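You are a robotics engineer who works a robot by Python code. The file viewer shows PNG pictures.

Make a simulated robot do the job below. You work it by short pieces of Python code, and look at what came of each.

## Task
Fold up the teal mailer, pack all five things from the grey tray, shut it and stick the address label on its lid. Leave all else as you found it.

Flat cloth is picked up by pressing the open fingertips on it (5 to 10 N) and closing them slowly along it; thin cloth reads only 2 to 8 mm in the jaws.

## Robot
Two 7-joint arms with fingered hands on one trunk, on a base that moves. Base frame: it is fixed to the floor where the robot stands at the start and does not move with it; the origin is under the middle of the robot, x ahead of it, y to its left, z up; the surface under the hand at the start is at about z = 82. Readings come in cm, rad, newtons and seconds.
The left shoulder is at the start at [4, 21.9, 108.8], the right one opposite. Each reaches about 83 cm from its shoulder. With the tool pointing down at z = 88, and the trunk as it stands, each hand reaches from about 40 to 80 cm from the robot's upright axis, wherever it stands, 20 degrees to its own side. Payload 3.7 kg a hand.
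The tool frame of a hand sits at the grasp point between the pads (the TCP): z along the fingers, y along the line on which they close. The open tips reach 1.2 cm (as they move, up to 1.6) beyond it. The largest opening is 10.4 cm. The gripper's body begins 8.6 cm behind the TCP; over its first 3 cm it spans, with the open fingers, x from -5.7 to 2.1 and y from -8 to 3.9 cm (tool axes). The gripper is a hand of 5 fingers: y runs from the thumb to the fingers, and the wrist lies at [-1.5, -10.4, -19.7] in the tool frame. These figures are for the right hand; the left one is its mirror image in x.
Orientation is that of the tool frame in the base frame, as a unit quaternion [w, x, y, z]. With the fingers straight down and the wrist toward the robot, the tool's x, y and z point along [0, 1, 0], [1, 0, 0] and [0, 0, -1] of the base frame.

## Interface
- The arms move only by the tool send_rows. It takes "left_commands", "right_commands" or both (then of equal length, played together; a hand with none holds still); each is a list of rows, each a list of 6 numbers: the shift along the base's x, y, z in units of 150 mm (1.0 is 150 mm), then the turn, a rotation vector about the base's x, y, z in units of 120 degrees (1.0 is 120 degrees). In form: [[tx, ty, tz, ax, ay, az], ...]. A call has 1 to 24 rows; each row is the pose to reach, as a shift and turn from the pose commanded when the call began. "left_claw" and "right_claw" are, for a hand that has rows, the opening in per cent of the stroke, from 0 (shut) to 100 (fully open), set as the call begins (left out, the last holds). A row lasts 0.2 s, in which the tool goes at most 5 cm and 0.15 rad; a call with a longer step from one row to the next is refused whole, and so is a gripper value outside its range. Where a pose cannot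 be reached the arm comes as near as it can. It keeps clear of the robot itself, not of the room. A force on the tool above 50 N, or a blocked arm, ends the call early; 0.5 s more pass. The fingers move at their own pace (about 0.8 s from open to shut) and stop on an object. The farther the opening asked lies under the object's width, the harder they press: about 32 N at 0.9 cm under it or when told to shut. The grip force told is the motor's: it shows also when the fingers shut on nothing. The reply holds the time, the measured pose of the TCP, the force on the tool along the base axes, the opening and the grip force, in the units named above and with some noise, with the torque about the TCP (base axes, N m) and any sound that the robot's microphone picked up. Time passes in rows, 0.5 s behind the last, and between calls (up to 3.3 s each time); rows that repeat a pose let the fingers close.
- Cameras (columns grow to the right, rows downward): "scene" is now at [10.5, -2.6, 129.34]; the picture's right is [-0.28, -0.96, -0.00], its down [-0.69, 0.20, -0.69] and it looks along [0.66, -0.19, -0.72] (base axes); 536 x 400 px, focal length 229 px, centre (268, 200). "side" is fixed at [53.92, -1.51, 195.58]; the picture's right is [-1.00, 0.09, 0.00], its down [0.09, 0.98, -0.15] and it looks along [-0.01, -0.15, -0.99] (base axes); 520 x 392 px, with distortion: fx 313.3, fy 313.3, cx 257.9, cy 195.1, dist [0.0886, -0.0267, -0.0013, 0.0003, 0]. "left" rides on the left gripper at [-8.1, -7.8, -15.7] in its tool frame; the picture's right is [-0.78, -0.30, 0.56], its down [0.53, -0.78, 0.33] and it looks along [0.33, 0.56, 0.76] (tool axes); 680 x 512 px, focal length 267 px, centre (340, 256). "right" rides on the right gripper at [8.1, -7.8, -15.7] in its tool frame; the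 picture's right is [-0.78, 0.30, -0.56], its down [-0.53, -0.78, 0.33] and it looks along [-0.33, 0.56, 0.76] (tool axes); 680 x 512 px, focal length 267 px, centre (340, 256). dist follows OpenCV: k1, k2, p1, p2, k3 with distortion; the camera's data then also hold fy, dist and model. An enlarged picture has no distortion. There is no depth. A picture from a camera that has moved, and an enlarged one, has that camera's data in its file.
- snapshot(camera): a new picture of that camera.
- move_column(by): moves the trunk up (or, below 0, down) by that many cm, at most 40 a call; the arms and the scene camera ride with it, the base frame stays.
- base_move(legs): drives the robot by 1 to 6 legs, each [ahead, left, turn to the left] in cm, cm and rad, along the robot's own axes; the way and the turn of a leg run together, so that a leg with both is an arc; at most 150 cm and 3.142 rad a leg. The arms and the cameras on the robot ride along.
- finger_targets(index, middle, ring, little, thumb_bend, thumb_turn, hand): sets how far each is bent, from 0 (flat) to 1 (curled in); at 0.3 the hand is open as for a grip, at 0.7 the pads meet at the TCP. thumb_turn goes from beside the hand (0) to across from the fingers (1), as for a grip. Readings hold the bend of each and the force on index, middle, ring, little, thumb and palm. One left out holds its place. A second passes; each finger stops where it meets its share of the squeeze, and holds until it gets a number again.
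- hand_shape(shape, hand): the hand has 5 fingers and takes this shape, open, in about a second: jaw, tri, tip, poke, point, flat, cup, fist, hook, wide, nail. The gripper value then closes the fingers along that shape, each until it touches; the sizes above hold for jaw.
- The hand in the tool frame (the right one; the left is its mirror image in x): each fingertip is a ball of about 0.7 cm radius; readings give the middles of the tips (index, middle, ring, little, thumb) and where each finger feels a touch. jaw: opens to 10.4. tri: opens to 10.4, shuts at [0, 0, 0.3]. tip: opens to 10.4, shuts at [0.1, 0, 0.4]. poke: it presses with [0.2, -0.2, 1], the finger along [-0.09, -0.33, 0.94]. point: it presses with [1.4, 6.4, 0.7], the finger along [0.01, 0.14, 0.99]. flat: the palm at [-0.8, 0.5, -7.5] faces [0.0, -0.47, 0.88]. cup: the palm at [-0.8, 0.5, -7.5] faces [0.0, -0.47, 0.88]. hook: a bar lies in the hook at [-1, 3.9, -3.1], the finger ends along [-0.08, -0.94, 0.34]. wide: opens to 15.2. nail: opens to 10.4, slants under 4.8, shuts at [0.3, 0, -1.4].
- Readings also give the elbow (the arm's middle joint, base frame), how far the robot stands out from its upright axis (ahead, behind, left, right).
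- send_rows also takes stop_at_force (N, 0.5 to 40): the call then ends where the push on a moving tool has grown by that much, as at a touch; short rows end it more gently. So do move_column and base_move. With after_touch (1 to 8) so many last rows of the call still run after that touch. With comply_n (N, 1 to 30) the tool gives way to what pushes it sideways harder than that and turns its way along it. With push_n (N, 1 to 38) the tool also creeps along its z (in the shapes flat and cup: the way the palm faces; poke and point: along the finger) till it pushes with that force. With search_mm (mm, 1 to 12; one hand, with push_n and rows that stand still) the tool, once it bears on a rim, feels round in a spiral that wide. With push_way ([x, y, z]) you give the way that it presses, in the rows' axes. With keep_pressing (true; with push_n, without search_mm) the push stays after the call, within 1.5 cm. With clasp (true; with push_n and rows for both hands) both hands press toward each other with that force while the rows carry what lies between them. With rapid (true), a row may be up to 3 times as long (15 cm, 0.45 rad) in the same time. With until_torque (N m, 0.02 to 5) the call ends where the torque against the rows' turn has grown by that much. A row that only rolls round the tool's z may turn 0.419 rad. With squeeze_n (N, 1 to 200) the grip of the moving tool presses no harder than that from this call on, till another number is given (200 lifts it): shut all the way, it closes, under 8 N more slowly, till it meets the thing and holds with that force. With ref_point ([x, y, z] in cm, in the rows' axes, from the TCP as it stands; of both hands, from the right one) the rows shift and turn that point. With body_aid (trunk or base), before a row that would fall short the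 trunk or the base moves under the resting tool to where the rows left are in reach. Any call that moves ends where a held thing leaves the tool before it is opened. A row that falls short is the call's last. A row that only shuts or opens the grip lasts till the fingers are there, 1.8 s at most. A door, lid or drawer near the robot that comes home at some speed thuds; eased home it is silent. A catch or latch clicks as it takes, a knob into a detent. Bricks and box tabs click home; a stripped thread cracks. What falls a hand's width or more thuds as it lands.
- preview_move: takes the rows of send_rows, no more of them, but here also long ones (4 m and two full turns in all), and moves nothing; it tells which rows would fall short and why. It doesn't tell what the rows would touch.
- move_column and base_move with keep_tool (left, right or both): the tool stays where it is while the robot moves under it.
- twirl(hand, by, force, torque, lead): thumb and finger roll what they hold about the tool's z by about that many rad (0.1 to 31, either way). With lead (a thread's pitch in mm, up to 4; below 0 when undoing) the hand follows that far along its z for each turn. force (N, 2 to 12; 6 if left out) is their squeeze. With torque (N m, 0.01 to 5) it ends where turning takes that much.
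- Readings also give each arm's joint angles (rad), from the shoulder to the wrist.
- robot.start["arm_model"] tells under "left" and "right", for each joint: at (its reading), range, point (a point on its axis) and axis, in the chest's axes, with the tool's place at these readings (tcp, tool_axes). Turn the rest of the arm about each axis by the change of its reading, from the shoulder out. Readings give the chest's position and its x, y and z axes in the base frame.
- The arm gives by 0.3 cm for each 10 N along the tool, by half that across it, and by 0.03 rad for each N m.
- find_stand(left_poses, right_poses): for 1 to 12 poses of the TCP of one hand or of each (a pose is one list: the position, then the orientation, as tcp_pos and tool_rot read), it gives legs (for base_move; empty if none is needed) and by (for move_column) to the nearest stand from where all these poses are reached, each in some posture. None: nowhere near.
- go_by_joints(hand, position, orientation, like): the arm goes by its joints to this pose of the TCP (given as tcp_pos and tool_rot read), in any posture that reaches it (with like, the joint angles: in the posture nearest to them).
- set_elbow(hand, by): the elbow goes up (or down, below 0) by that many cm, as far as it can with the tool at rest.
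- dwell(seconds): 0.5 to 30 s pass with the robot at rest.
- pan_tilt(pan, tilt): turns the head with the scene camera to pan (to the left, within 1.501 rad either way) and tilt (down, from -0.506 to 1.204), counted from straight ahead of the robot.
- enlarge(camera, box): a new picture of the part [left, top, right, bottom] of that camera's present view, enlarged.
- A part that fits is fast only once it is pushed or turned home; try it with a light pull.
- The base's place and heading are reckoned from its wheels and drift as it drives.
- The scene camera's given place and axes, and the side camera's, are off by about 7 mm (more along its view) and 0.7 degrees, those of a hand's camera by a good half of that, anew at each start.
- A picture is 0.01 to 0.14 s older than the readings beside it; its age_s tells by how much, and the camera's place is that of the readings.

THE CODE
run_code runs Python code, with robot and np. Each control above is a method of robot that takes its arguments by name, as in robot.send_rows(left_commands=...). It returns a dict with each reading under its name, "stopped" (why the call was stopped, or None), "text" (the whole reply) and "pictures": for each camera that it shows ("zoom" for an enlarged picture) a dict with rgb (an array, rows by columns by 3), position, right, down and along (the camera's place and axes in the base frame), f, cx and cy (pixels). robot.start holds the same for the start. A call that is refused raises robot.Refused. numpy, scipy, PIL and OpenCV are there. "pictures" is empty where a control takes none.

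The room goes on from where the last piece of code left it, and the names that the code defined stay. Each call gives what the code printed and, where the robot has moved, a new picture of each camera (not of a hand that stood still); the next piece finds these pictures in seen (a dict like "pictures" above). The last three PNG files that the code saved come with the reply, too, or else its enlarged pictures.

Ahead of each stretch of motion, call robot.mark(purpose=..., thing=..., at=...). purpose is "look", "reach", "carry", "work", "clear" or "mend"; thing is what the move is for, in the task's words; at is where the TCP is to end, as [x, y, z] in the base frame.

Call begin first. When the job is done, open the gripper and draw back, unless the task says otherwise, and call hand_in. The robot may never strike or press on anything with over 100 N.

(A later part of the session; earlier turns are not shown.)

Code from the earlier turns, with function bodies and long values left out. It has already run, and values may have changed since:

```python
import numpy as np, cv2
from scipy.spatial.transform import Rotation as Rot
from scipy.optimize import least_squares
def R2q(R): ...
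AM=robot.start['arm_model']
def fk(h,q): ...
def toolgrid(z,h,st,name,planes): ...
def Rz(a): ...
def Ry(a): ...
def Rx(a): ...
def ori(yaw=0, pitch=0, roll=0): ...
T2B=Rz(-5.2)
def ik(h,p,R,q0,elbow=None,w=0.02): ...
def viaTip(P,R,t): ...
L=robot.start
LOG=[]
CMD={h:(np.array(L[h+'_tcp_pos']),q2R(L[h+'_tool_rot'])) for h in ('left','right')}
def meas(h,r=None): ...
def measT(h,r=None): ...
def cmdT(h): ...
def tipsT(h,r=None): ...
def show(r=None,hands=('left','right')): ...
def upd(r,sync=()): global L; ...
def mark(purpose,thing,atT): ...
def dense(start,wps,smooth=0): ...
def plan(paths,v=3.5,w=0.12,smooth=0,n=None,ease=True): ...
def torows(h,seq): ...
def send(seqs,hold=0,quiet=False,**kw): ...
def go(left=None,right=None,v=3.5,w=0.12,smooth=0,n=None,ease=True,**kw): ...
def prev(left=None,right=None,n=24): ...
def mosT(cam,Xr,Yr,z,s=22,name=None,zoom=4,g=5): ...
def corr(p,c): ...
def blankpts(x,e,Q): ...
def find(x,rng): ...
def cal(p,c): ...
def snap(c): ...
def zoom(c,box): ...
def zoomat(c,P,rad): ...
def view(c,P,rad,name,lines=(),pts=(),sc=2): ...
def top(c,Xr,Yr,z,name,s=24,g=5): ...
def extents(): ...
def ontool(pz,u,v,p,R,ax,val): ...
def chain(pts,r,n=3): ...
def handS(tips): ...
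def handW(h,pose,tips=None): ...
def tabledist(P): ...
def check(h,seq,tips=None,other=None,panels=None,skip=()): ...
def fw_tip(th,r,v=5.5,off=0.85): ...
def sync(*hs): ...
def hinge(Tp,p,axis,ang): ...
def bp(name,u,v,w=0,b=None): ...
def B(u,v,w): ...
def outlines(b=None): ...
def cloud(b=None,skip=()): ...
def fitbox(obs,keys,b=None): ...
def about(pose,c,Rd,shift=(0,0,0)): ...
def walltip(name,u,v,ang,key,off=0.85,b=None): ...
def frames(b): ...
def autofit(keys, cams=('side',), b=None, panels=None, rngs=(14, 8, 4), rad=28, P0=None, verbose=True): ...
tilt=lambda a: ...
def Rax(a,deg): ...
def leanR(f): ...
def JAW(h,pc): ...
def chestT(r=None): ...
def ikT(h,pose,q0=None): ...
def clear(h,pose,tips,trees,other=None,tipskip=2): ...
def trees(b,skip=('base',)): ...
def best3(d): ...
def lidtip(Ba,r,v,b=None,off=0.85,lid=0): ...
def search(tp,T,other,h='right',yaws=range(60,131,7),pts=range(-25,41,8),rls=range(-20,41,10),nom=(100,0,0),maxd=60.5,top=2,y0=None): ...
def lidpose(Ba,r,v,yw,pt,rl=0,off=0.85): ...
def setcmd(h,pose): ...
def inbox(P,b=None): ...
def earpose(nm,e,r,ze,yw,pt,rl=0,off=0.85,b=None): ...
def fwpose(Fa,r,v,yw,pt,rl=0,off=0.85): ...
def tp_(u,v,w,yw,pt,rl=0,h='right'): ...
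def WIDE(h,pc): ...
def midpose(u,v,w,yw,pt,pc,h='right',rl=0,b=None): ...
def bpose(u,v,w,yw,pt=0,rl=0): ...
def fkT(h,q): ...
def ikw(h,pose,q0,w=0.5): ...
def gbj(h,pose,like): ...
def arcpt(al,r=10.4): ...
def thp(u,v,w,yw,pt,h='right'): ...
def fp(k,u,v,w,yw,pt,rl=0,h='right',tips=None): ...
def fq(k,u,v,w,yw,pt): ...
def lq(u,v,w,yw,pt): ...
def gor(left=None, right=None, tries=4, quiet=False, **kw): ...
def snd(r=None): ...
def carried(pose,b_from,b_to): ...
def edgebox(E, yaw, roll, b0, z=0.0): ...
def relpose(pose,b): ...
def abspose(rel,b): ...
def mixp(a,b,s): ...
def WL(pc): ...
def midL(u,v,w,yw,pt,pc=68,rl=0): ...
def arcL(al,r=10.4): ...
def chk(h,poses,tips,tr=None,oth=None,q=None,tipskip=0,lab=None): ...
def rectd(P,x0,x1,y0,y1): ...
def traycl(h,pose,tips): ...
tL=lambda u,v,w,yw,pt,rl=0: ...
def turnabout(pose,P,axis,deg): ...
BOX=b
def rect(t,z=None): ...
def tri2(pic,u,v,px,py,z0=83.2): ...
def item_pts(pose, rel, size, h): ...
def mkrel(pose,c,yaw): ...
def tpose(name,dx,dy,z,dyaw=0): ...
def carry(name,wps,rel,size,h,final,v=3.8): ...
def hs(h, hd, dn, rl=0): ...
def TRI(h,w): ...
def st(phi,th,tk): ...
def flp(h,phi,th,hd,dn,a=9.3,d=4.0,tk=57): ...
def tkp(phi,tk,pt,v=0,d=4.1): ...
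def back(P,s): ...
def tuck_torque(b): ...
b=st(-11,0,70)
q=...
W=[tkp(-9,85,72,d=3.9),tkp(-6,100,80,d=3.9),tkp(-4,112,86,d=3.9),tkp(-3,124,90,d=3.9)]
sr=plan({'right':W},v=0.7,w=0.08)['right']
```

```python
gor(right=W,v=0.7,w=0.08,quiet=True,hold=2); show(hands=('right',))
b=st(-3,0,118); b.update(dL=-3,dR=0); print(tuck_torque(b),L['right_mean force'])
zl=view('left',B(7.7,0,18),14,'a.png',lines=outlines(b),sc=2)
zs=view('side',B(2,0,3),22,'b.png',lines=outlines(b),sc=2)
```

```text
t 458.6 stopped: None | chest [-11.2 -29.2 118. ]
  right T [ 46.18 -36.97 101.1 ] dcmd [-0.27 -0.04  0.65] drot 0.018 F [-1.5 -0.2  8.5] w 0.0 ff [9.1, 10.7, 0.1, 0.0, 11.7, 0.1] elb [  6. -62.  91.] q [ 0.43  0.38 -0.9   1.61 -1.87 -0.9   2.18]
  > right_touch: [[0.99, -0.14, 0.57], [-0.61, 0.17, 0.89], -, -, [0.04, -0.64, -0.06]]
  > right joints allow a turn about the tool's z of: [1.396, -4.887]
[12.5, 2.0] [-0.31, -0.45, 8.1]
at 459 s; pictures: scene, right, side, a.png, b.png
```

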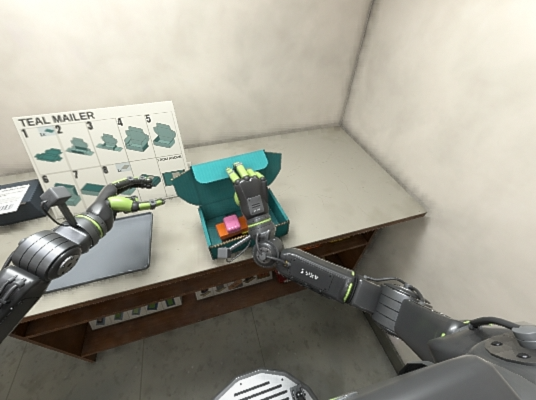

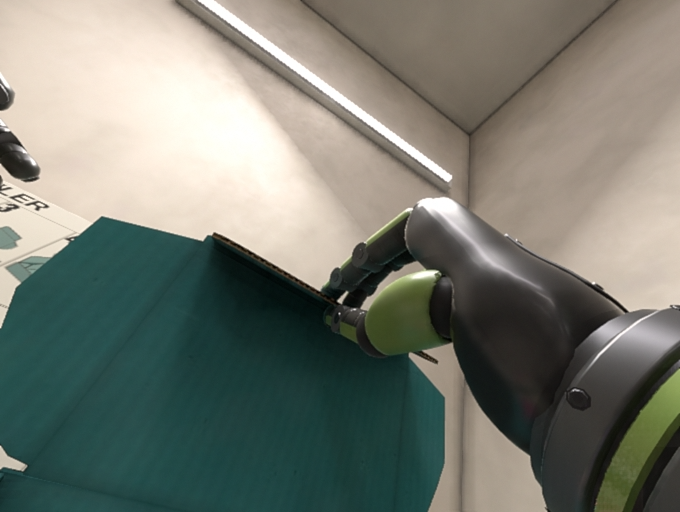

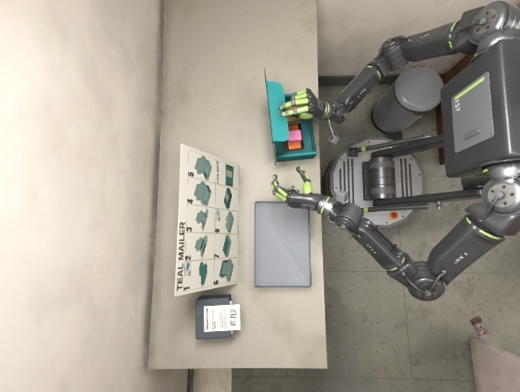

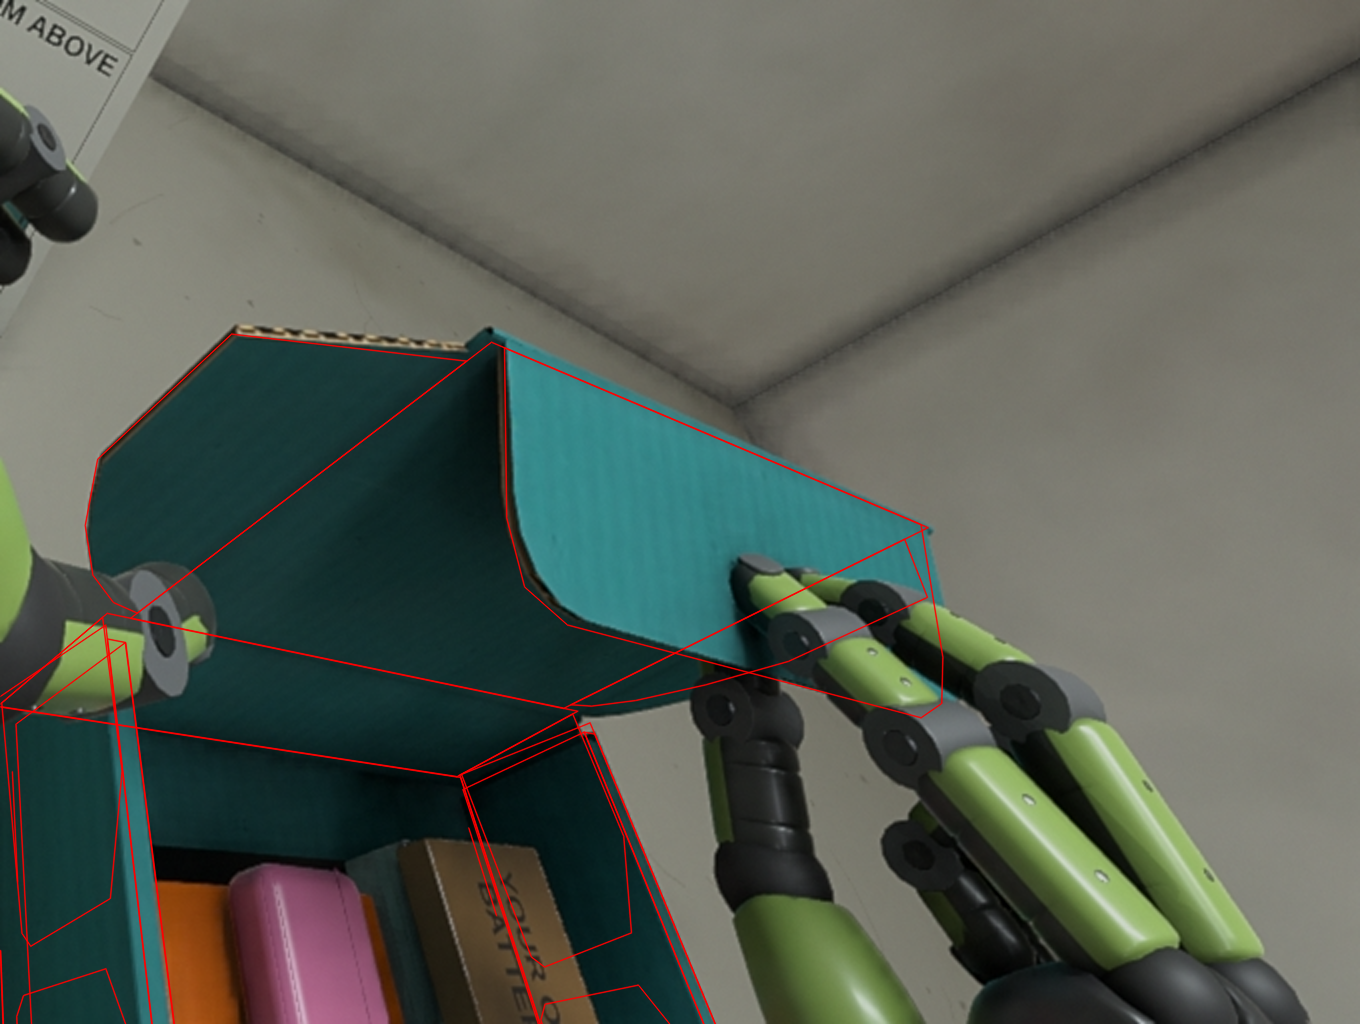

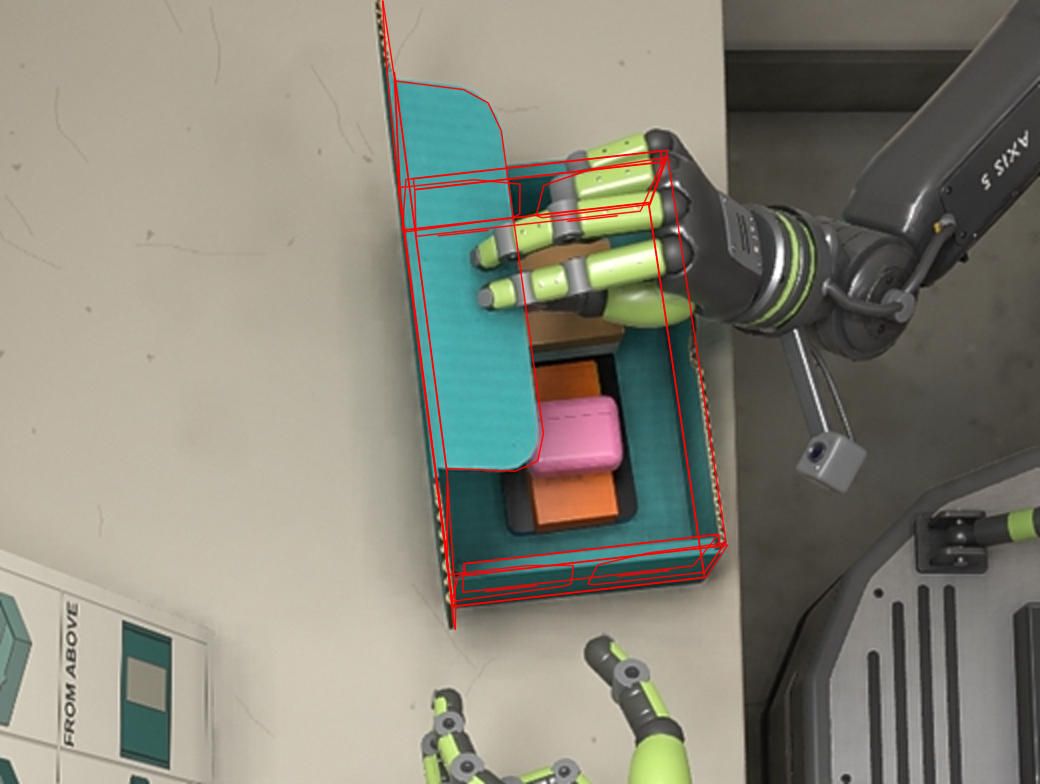

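```python
BOX.update(X=41.78,Y=-37.45,yaw=7.0)
p,R=cmdT('right')
preR=back(flp('right',0,0,85,20),5.0)
A=(np.array([45.3,-37,103.6]),ori(7,80)); A2=(np.array([39.8,-39,105.5]),ori(12,72))
wr=[A,A2,mixp((B(-3,-13,20),A2[1]),(B(-3,-13,20),preR[1]),0.5),mixp((B(1.5,-20.5,18),A2[1]),(B(1.5,-20.5,18),preR[1]),0.85),preR]
sr=plan({'right':wr},v=3,w=0.12,smooth=2)['right']; print(len(sr))
tr=trees(st(0,0,60)); q=None
for a in sr:
    q,e,pts,mg=ikT('right',a,q); print(a[0].round(1),best3(clear('right',a,TRI('right',4.2),tr,None,0)),'mg %.2f'%mg,pts[3].round(0),pts[5].round(0))
print(robot.preview_move(right_commands=torows('right',sr))['text'])
```

```text
18
[ 46.  -37.  101.6] tuck -0.7, lid 2.6, F 4.2 mg 0.82 [  8. -64.  94.] [ 26. -41.  92.]
[ 44.8 -37.2 103.6] tuck 0.6, lid 4.2, F 8.4 mg 0.63 [  5. -64.  92.] [ 24. -41.  97.]
[ 42.2 -38.1 104.7] tuck 1.8, lid 7.1, dR 11.3 mg 0.46 [  2. -64.  91.] [ 21. -43. 100.]
[ 40.  -39.4 105.3] tuck 3.6, lid 9.2, dR 12.1 mg 0.32 [  0. -66.  91.] [ 19. -46. 102.]
[ 39.9 -41.1 104.9] tuck 3.3, lid 8.9, dR 10.9 mg 0.29 [ -1. -67.  92.] [ 19. -48. 103.]
[ 40.  -42.8 104.4] tuck 2.9, lid 8.5, dR 9.7 mg 0.27 [ -1. -68.  92.] [ 19. -51. 104.]
[ 40.1 -44.5 103.9] tuck 2.7, lid 8.1, dR 8.7 mg 0.28 [ -2. -70.  93.] [ 20. -53. 104.]
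[ 40.2 -46.3 103.4] tuck 2.9, lid 7.8, dR 8.1 mg 0.30 [ -2. -72.  95.] [ 20. -56. 105.]
[ 40.2 -48.  102.9] tuck 3.3, lid 7.6, dR 7.8 mg 0.34 [ -3. -74.  97.] [ 21. -59. 106.]
[ 40.3 -49.7 102.4] tuck 4.0, dR 7.7, lid 7.9 mg 0.39 [ -3. -76. 100.] [ 22. -62. 106.]
[ 40.8 -51.3 102. ] tuck 4.9, dR 7.3, lid 7.9 mg 0.48 [ -2. -79. 103.] [ 23. -64. 106.]
[ 42.  -52.7 101.5] tuck 5.7, dR 6.2, lid 7.7 mg 0.59 [ -0. -81. 109.] [ 25. -67. 107.]
[ 43.1 -54.2 101.1] dR 5.4, tuck 6.7, lid 7.9 mg 0.72 [  2. -81. 115.] [ 28. -69. 107.]
[ 44.2 -55.6 100.7] dR 5.1, tuck 8.0, lid 8.5 mg 0.80 [  4. -81. 116.] [ 30. -72. 106.]
[ 45.3 -57.  100.3] dR 5.0, lid 9.4, tuck 9.5 mg 0.66 [  5. -80. 116.] [ 32. -74. 106.]
[ 47.4 -57.  100. ] dR 3.9, lid 9.0, tuck 9.5 mg 0.53 [  9. -78. 117.] [ 36. -75. 106.]
[ 50.1 -56.1  99.7] dR 3.1, lid 8.3, tuck 8.9 mg 0.41 [ 12. -76. 116.] [ 40. -75. 105.]
[ 51.3 -55.6  99.6] dR 3.4, lid 8.2, tuck 8.9 mg 0.36 [ 14. -74. 116.] [ 42. -75. 105.]
every row is in reach
right fingertips at the last pose, as now bent (base frame): [[46.3, -59.4, 100.5], [46.4, -60.0, 98.7], [45.1, -67.0, 99.6], [45.1, -68.0, 98.6], [45.1, -59.7, 99.7]]
at 459 s; pictures: scene, side
```

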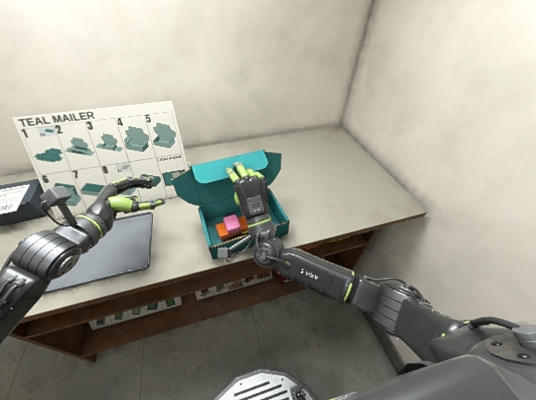

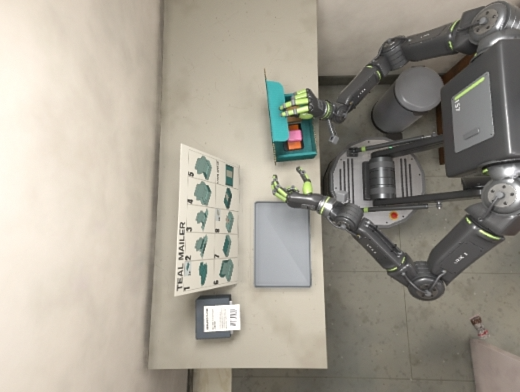

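```python
preR=back(flp('right',0,0,75,20),5.0)
wr=[A2,mixp((B(-3,-13,20),A2[1]),(B(-3,-13,20),preR[1]),0.55),mixp((B(1.5,-20.3,18),A2[1]),(B(1.5,-20.3,18),preR[1]),0.9),preR]
first=[tkp(-3,112,88,d=3.9),tkp(-3,97,85,d=3.9),tkp(-2,80,81,d=3.9)]
keep=CMD['right']; setcmd('right',first[-1]); sr=first+plan({'right':wr},v=3,w=0.12,smooth=2)['right']; CMD['right']=keep; print(len(sr))
mark('reach','mailer right dust flap',preR[0])
r=send({'right':sr},right_claw=40)
b=st(0,0,60); b.update(dL=-3,dR=0)
zl=view('left',B(7.7,2,16),16,'a.png',lines=outlines(b),sc=2)
zs=view('side',B(2,0,3),22,'b.png',lines=outlines(b),sc=2)
zr=view('right',B(7.7,-8,14),14,'c.png',lines=outlines(b),sc=2)
```

```text
20
t 464.0 stopped: None | chest [-10.9 -29.3 118.1]
  left T [ 45.08 -17.17  99.66] dcmd [-0.04  0.02 -0.14] drot 0.010 F [ 0.5 -0.3 -0.1] w 6.18 ff [0.0, 0.0, 0.0, 0.0, 0.0, 0.0] elb [ 6. 15. 99.] q [ 0.5   0.8  -0.62  1.96  0.54 -0.58  1.78]
  right T [ 50.24 -55.63  99.64] dcmd [-0.21 -0.04  0.01] drot 0.002 F [-0.1 -0.   0.1] w 4.24 ff [0.0, 0.0, 0.0, 0.1, 0.0, 0.0] elb [ 11. -77. 118.] q [ 1.63  1.   -2.12  1.3   0.46  0.52  2.46]
  > right joints allow a turn about the tool's z of: [0.349, -1.047]
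at 464 s; pictures: scene, right, side, a.png, b.png, c.png
```

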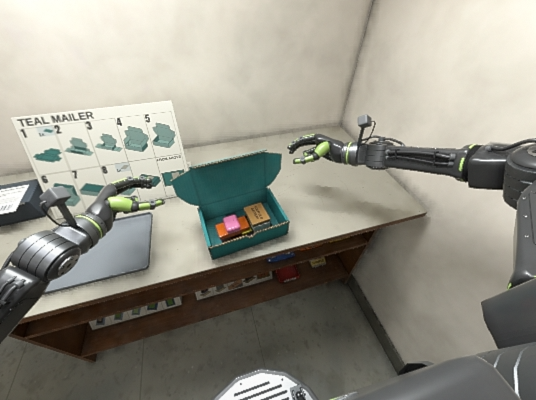

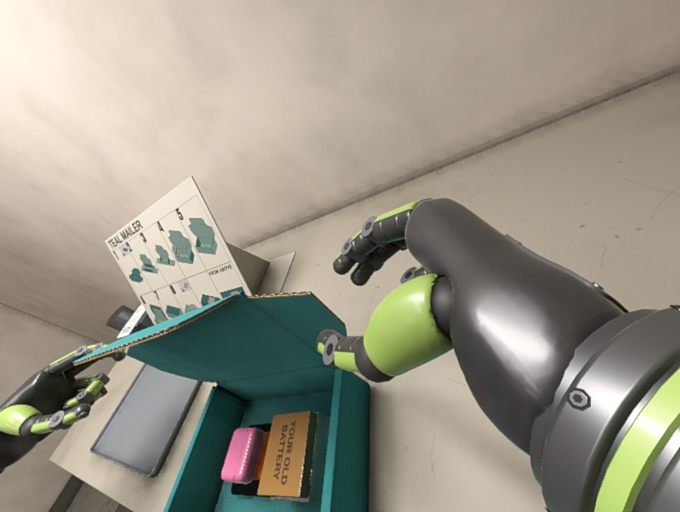

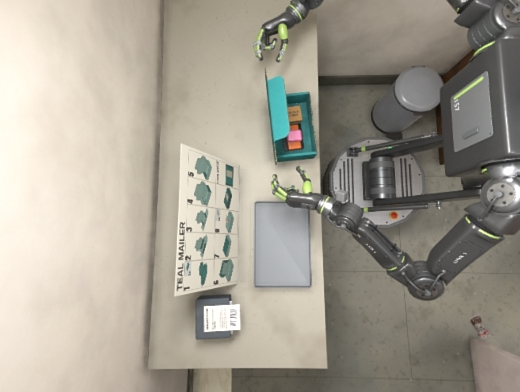

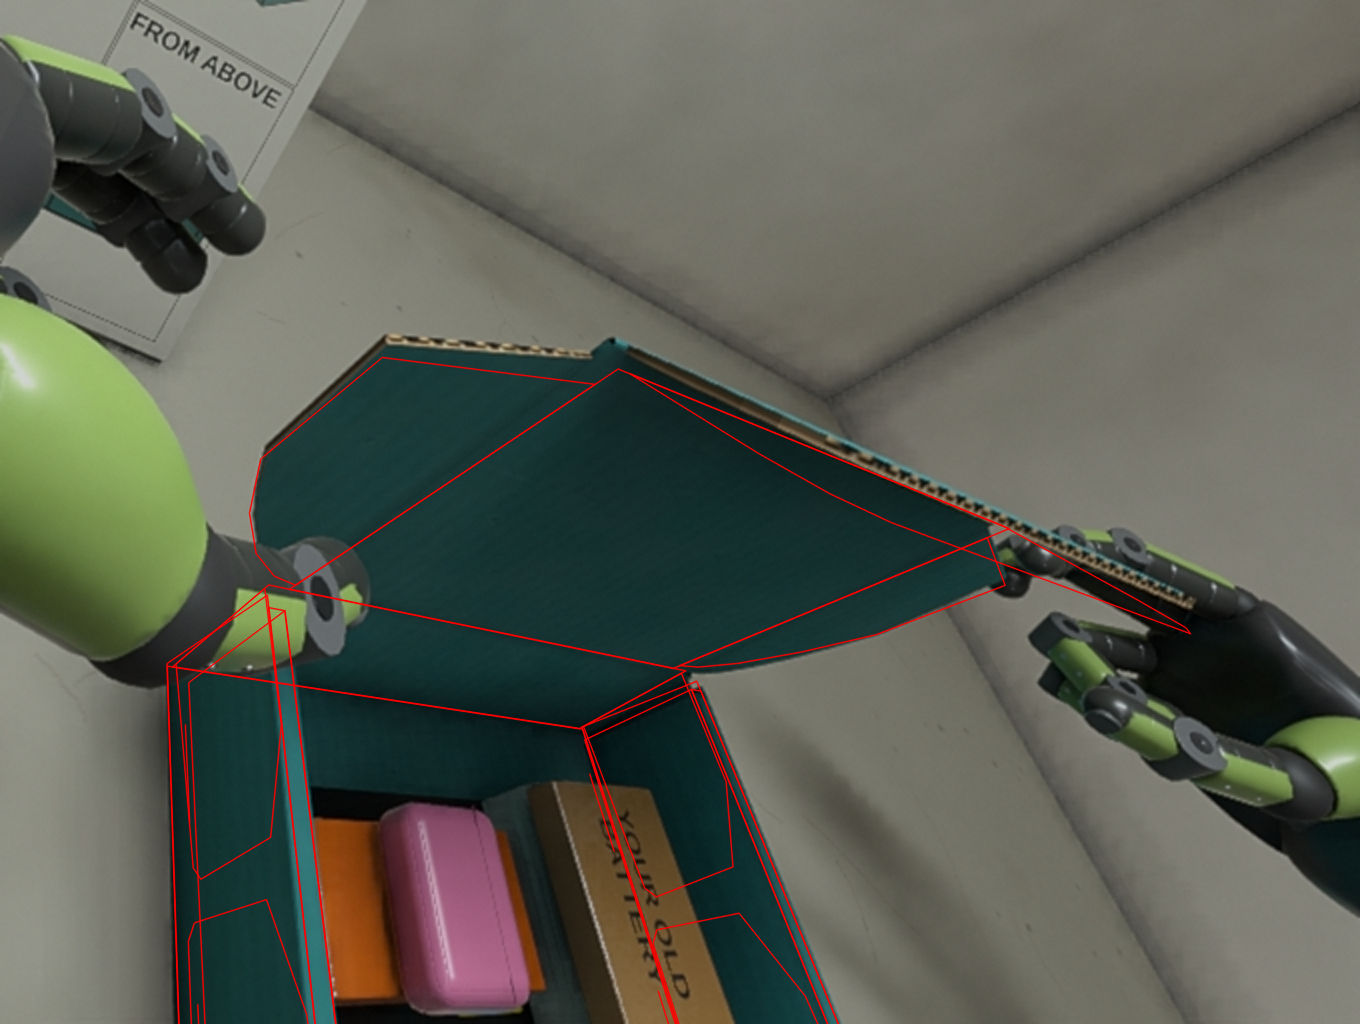

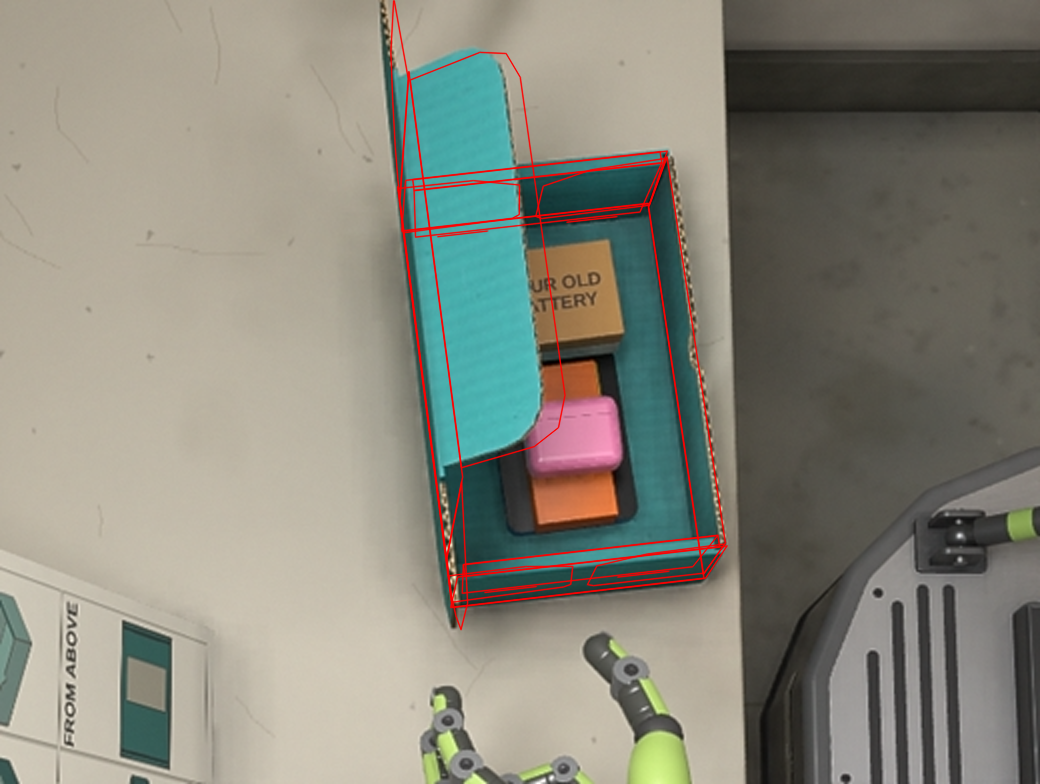

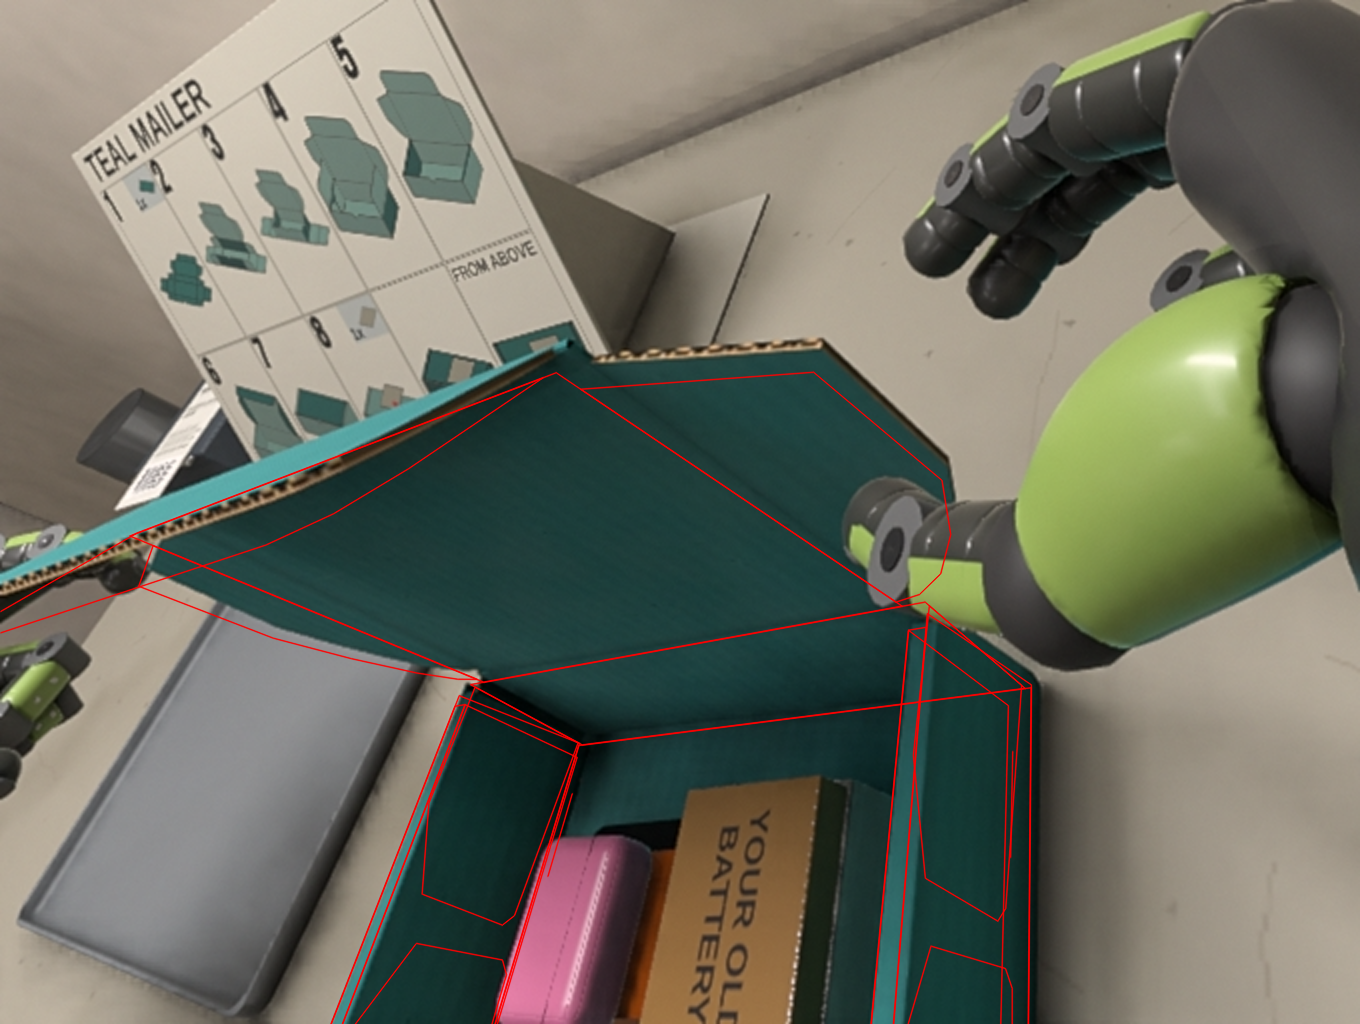

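```python
obs=[(zl,612,343,'lid',27.44,10.2),(zl,387,339,'dL',24.8,15.58),(zl,267,449,'dL',19.6,15.58),(zl,583,728,'base',7.0,-10.5),(zr,572,344,'lid',27.44,-10.2),(zr,822,343,'dR',24.8,-15.58),(zr,947,461,'dR',19.6,-15.58),(zr,578,745,'base',7.0,10.5),(zs,441,474,'lid',27.44,10.2),(zs,397,74,'lid',27.44,-10.2),(zs,667,153,'sR',-7.1,-17.72),(zs,723,543,'sL',-7.1,17.72),(zs,543,400,'tuck',33.03,7.0)]
b1=fitbox(obs,['X','Y','yaw','lid','tuck','dL','dR'],b); BOX.update(b1); PHI0=BOX['B']+BOX['lid']-90; print(PHI0)
print([ (AM['right']['range'][i]) for i in range(7)])
SEQ=[(PHI0,0,75),(PHI0,30,52),(PHI0,60,35),(0,92,22),(20,92,22),(42,92,22)]
for h in ('left','right'):
    s_=plan({h:[flp(h,phi,th,hd,20) for phi,th,hd in SEQ]},v=3,w=0.13)[h]
    print(h,len(s_),robot.preview_move(**{h+'_commands':torows(h,s_)})['text'][:600])
    q=None
    for phi,th,hd in SEQ:
        q,e,pts,mg=ikT(h,flp(h,phi,th,hd,20),q); print('  ',phi,th,'e %.2f mg %.2f'%(e,mg),q.round(1),pts[3].round(0),pts[5].round(0))
```

```text
{'X': 41.78, 'Y': -37.55, 'yaw': 6.47, 'lid': 1.39, 'tuck': 102.27, 'dL': -0.82, 'dR': -2.49} res [0.11 0.14 0.1  0.44 0.02 0.09 0.06 0.6  0.07 0.3  0.16 0.14 0.34]
-3.474211699261673
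[[-1.15192, 2.96706], [-0.40143, 2.56563], [-2.56563, 2.56563], [0.03491, 2.51327], [-2.86234, 2.86234], [-2.00713, 2.00713], [-3.00197, 3.00197]]
left 13 every row is in reach
left fingertips at the last pose, as now bent (base frame): [[38.2, -27.6, 93.5], [37.6, -27.4, 91.9], [30.3, -29.4, 92.4], [29.3, -29.1, 91.6], [35.0, -34.7, 92.7]]
   -3.474211699261673 0 e 0.00 mg 0.72 [ 0.5  0.5 -0.5  1.8  0.6 -0.7  1.4] [ 8.  6. 93.] [ 32.  -8. 103.]
   -3.474211699261673 30 e 0.00 mg 0.53 [ 0.3  0.2 -0.5  2.  -0.2 -1.   1.9] [ 4. -2. 89.] [ 25. -17. 103.]
   -3.474211699261673 60 e 0.00 mg 0.45 [ 0.3  0.  -0.7  1.9 -0.7 -1.3  2.2] [ 5. -7. 89.] [ 23. -25. 103.]
   0 92 e 0.00 mg 0.31 [ 0.4 -0.1 -0.8  1.8 -1.  -1.5  2.3] [  6. -12.  90.] [ 23. -32. 103.]
   20 92 e 0.00 mg 0.31 [ 0.3 -0.1 -0.8  1.8 -1.  -1.5  2.4] [  3. -12.  88.] [ 20. -32. 101.]
   42 92 e 0.00 mg 0.32 [ 0.2 -0.1 -0.8  1.8 -1.1 -1.4  2.4] [  0. -12.  87.] [ 18. -33.  98.]
right 13 every row is in reach
right fingertips at the last pose, as now bent (base frame): [[38.3, -53.7, 93.6], [37.7, -54.0, 91.9], [30.8, -53.1, 92.5], [29.7, -53.4, 91.7], [35.7, -48.6, 92.8]]
   -3.474211699261673 0 e 0.00 mg 0.58 [ 1.5  0.9 -2.   1.3  0.5  0.4  2.4] [ 13. -75. 116.] [ 38. -68. 103.]
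   -3.474211699261673 30 e 0.00 mg 0.75 [ 0.4  0.8 -0.4  1.8  0.7 -0.5  1.6] [  4. -73.  98.] [ 30. -61. 103.]
   -3.474211699261673 60 e 0.00 mg 0.54 [ 0.2  0.3 -0.2  2.   0.1 -0.9  1.6] [  2. -61.  89.] [ 26. -54. 103.]
   0 92 e 0.00 mg 0.47 [ 0.2  0.2 -0.3  2.  -0.4 -1.   1.9] [  1. -57.  88.] [ 25. -47. 103.]
   20 92 e 0.00 mg 0.40 [ 0.1  0.2 -0.3  2.1 -0.4 -1.   1.9] [ -2. -57.  87.] [ 22. -48. 101.]
   42 92 e 0.00 mg 0.40 [-0.   0.2 -0.2  2.1 -0.5 -0.9  2. ] [ -6. -56.  87.] [ 19. -48.  98.]
at 464 s; pictures: scene, side
```

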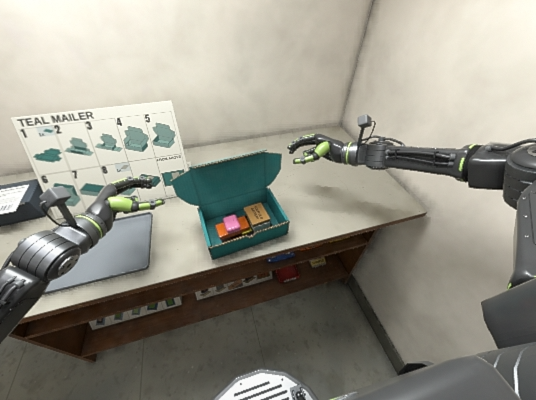

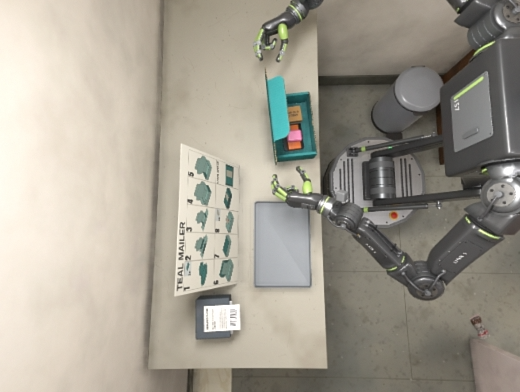

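```python
BOX['tuck']=60
def ikE(h,pose,q0,ez):
    c,A=chestT(); p=A.T@(pose[0]-c); R=A.T@pose[1]; lo,hi=np.array(AM[h]['range']).T
    def f(q):
        pp,RR,pts,_=fk(h,q); return np.r_[pp-p,30*Rot.from_matrix(RR@R.T).as_rotvec(),0.3*((pts[3]@A.T+c)[2]-ez),0.01*(q-q0)]
    r=least_squares(f,np.clip(q0,lo+.02,hi-.02),bounds=(lo,hi),max_nfev=80); pp,RR,pts,_=fk(h,r.x)
    return r.x,np.linalg.norm(r.fun[:6]),pts@A.T+c
q=np.array(L['right_joint angles'])
for ez in range(118,92,-2):
    q,e,pts=ikE('right',measT('right'),q,ez); print(ez,'e %.2f'%e,q.round(2),pts[3].round(0))
print()
q=np.array(L['right_joint angles'])
for (phi,th,hd),ez in zip([(PHI0,0,75),(PHI0,10,67),(PHI0,20,60),(PHI0,30,52),(PHI0,45,43),(PHI0,60,35),(0,92,22),(42,92,22)],[116,113,110,107,104,101,97,93]):
    q,e,pts=ikE('right',flp('right',phi,th,hd,20),q,ez); print(th,'e %.2f'%e,q.round(2),pts[3].round(0))
```

```text
118 e 0.00 [ 1.62  0.99 -2.11  1.28  0.46  0.53  2.46] [ 11. -77. 118.]
116 e 0.00 [ 1.48  1.03 -1.89  1.28  0.21  0.5   2.62] [ 10. -77. 116.]
114 e 0.00 [ 1.34  1.04 -1.66  1.28 -0.03  0.5   2.78] [ 10. -78. 114.]
112 e 0.00 [ 1.2   1.04 -1.44  1.28 -0.27  0.51  2.94] [  9. -78. 112.]
110 e 0.15 [ 1.12  1.03 -1.32  1.27 -0.38  0.52  3.  ] [  9. -77. 111.]
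108 e 0.41 [ 1.1   1.03 -1.28  1.27 -0.39  0.53  3.  ] [  9. -77. 110.]
106 e 0.67 [ 1.07  1.02 -1.24  1.26 -0.41  0.54  3.  ] [  9. -77. 110.]
104 e 0.92 [ 1.04  1.01 -1.2   1.25 -0.43  0.55  3.  ] [  9. -77. 109.]
102 e 1.18 [ 1.01  1.   -1.16  1.25 -0.45  0.56  3.  ] [  9. -77. 109.]
100 e 1.44 [ 0.98  0.99 -1.12  1.24 -0.47  0.57  3.  ] [  9. -77. 108.]
98 e 1.71 [ 0.95  0.98 -1.08  1.23 -0.49  0.58  3.  ] [  9. -77. 108.]
96 e 1.97 [ 0.93  0.97 -1.04  1.22 -0.51  0.59  3.  ] [  8. -76. 107.]
94 e 2.23 [ 0.9   0.96 -1.    1.22 -0.53  0.6   3.  ] [  8. -76. 107.]

0 e 0.00 [ 1.5   0.93 -1.98  1.3   0.47  0.41  2.41] [ 13. -76. 116.]
10 e 0.00 [ 1.29  1.02 -1.65  1.49  0.27  0.13  2.5 ] [ 10. -77. 113.]
20 e 0.00 [ 1.05  1.06 -1.34  1.63  0.44 -0.1   2.24] [  8. -78. 110.]
30 e 0.00 [ 0.84  1.04 -1.09  1.76  0.18 -0.35  2.42] [  6. -78. 107.]
45 e 0.00 [ 0.68  0.97 -0.92  1.89  0.03 -0.63  2.5 ] [  5. -77. 104.]
60 e 0.00 [ 0.59  0.87 -0.83  1.98 -0.08 -0.87  2.51] [  6. -75. 101.]
92 e 0.00 [ 0.55  0.68 -0.84  2.04 -0.3  -1.25  2.54] [  7. -70.  97.]
92 e 0.00 [ 0.23  0.64 -0.7   2.12 -0.5  -1.16  2.53] [ -0. -69.  93.]
at 464 s; pictures: none, as the robot has not moved
```

```python
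gL=flp('left',PHI0,-1,75,20); gR=flp('right',PHI0,-2,75,20)
mark('reach','mailer dust flaps',gR[0])
go(left=[back(gL,3.5),gL],right=[back(gR,3.5),gR],v=1.5,left_claw=35,quiet=True)
send({'left':[gL]*5,'right':[gR]*5},left_claw=0,right_claw=0,squeeze_n=14)
zs=view('side',B(3,0,8),24,'a.png',lines=outlines(BOX),sc=2)
zc=view('scene',B(3,0,10),24,'b.png',lines=outlines(BOX),sc=2)
```

```text
t 469.8 stopped: None | chest [-10.8 -29.3 118.1]
  left T [ 48.3  -22.04  97.88] dcmd [-0.04  0.15 -0.02] drot 0.006 F [-0.5 -1.9  0.9] w 0.18 ff [5.2, 5.9, 0.1, 0.0, 11.3, 0.0] elb [ 9. 10. 97.] q [ 0.58  0.62 -0.69  1.8   0.48 -0.59  1.72]
  right T [ 51.64 -50.96  97.96] dcmd [-0.03  0.08  0.07] drot 0.005 F [-0.   1.1 -0.2] w 0.01 ff [6.7, 5.4, 0.1, 0.1, 11.8, 0.0] elb [ 13. -76. 117.] q [ 1.53  0.93 -2.02  1.32  0.52  0.4   2.37]
  > left_touch: [[-0.82, 0.05, 0.19], [1.03, 0.12, 0.24], -, -, [-0.01, -0.36, 0.26]]
  > right_touch: [[0.9, -0.16, 0.27], [-0.86, -0.12, 0.19], -, -, [0.07, -0.52, 0.33]]
  > left joints allow a turn about the tool's z of: [6.109, -2.618]
  > right joints allow a turn about the tool's z of: [0.349, -1.047]
at 470 s; pictures: scene, right, left, side, a.png, b.png
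```

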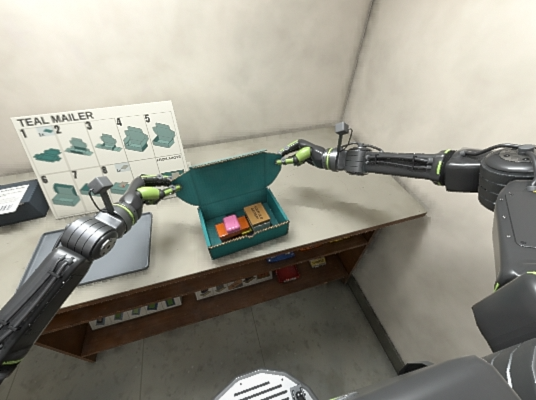

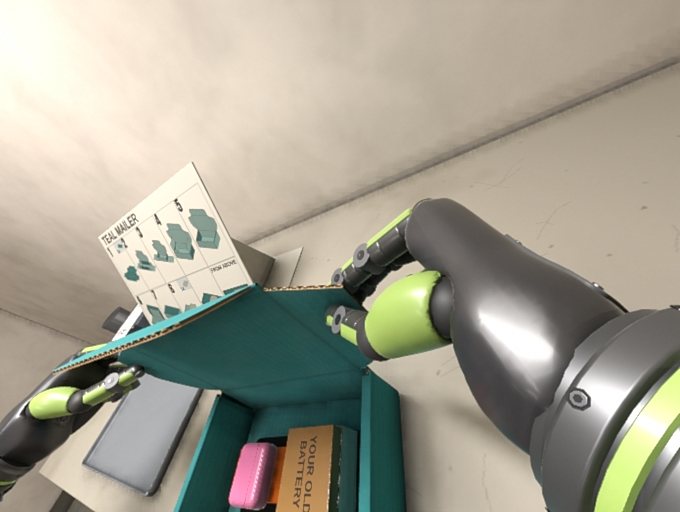

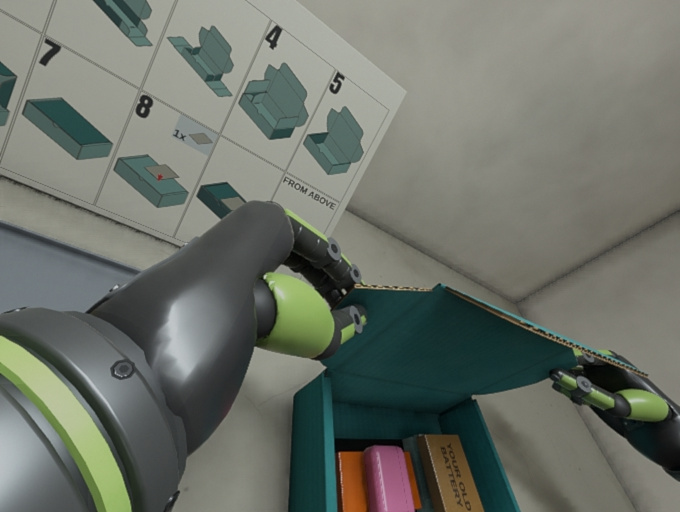

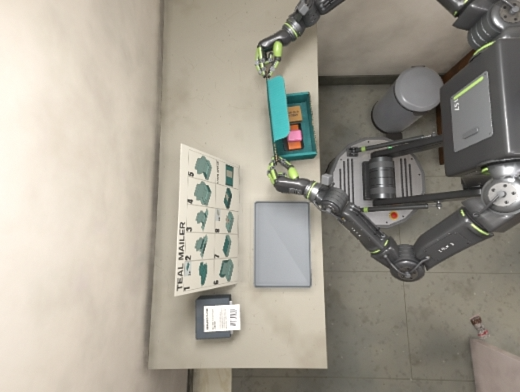

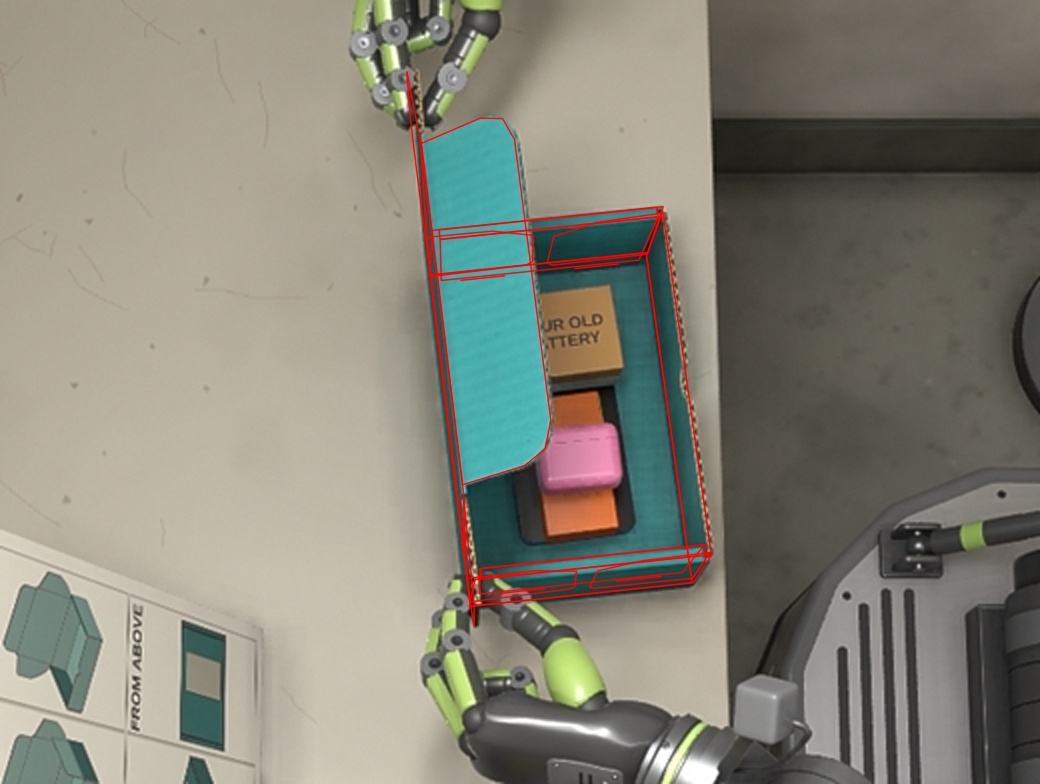

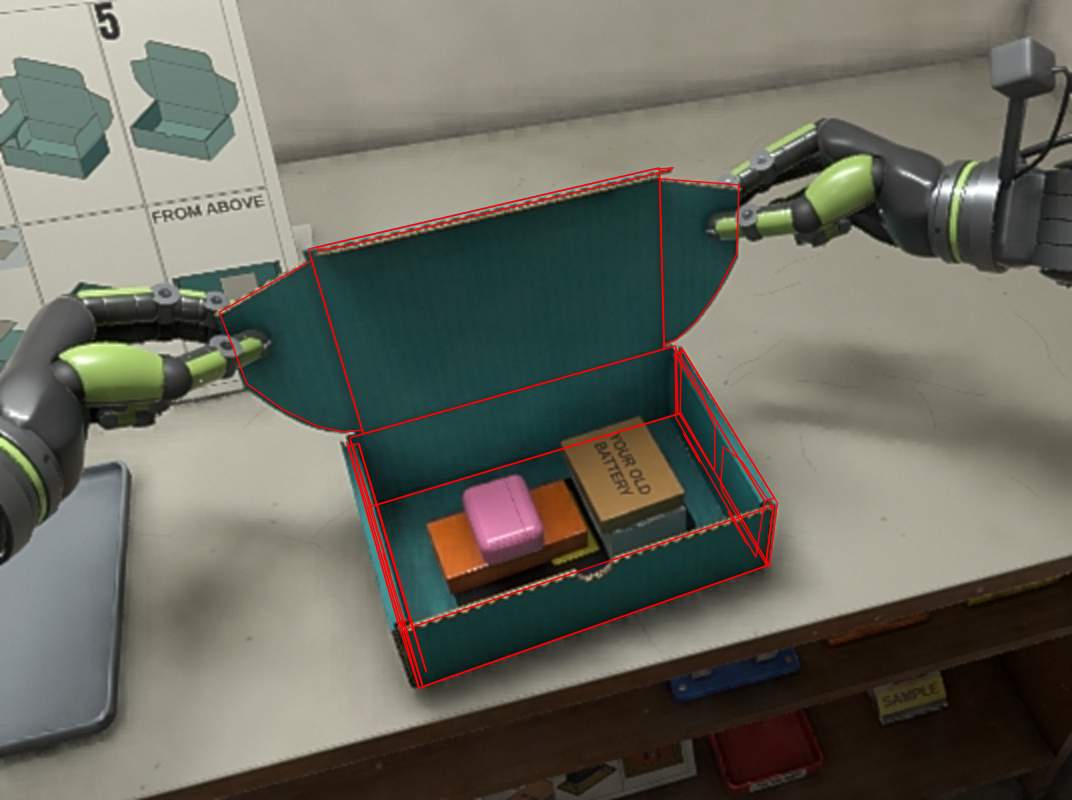

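```python
def both(seq,dn=20,d=3.9): return dict(left=[flp('left',a,b_,c,dn,d=d) for a,b_,c in seq],right=[flp('right',a,b_,c,dn,d=d) for a,b_,c in seq])
mark('work','mailer dust flaps',flp('right',40,94,22,20)[0])
gor(**both([(-2,6,60),(-1,18,48),(-1,36,38),(-1,58,30)]),v=0.7,w=0.09)
b=st(-1,50,60)
zs=view('side',B(3,0,8),24,'a.png',lines=outlines(b),sc=2)
zc=view('scene',B(3,0,10),24,'b.png',lines=outlines(b),sc=2)
```

```text
t 472.6 stopped: None | chest [-10.9 -29.5 118. ]
  left T [ 44.49 -24.3   97.96] dcmd [-0.13  0.42 -0.01] drot 0.007 F [0.4 2.5 0.6] w 0.18 ff [5.9, 7.9, 0.1, 0.0, 11.0, 0.1] elb [ 7. -5. 90.] q [ 0.42  0.11 -0.78  1.93 -0.73 -1.44  2.3 ]
  right T [ 47.27 -49.97  97.98] dcmd [-0.14 -0.55  0.01] drot 0.014 F [ 0.1 -4.5 -0.4] w 0.01 ff [8.0, 7.7, 0.0, 0.0, 12.5, 0.1] elb [  5. -73.  98.] q [ 0.49  0.77 -0.71  2.02 -0.14 -1.01  2.44]
  > left_touch: [[-0.97, 0.1, 0.29], [0.88, 0.15, 0.26], -, -, [-0.06, -0.24, 0.29]]
  > right_touch: [[0.86, -0.18, 0.44], [-0.72, -0.1, 0.3], -, -, [0.19, -0.35, 0.27]]
  > left joints allow a turn about the tool's z of: [3.84, -0.698]
  > right joints allow a turn about the tool's z of: [2.094, -0.873]
at 473 s; pictures: scene, right, left, side, a.png, b.png
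```

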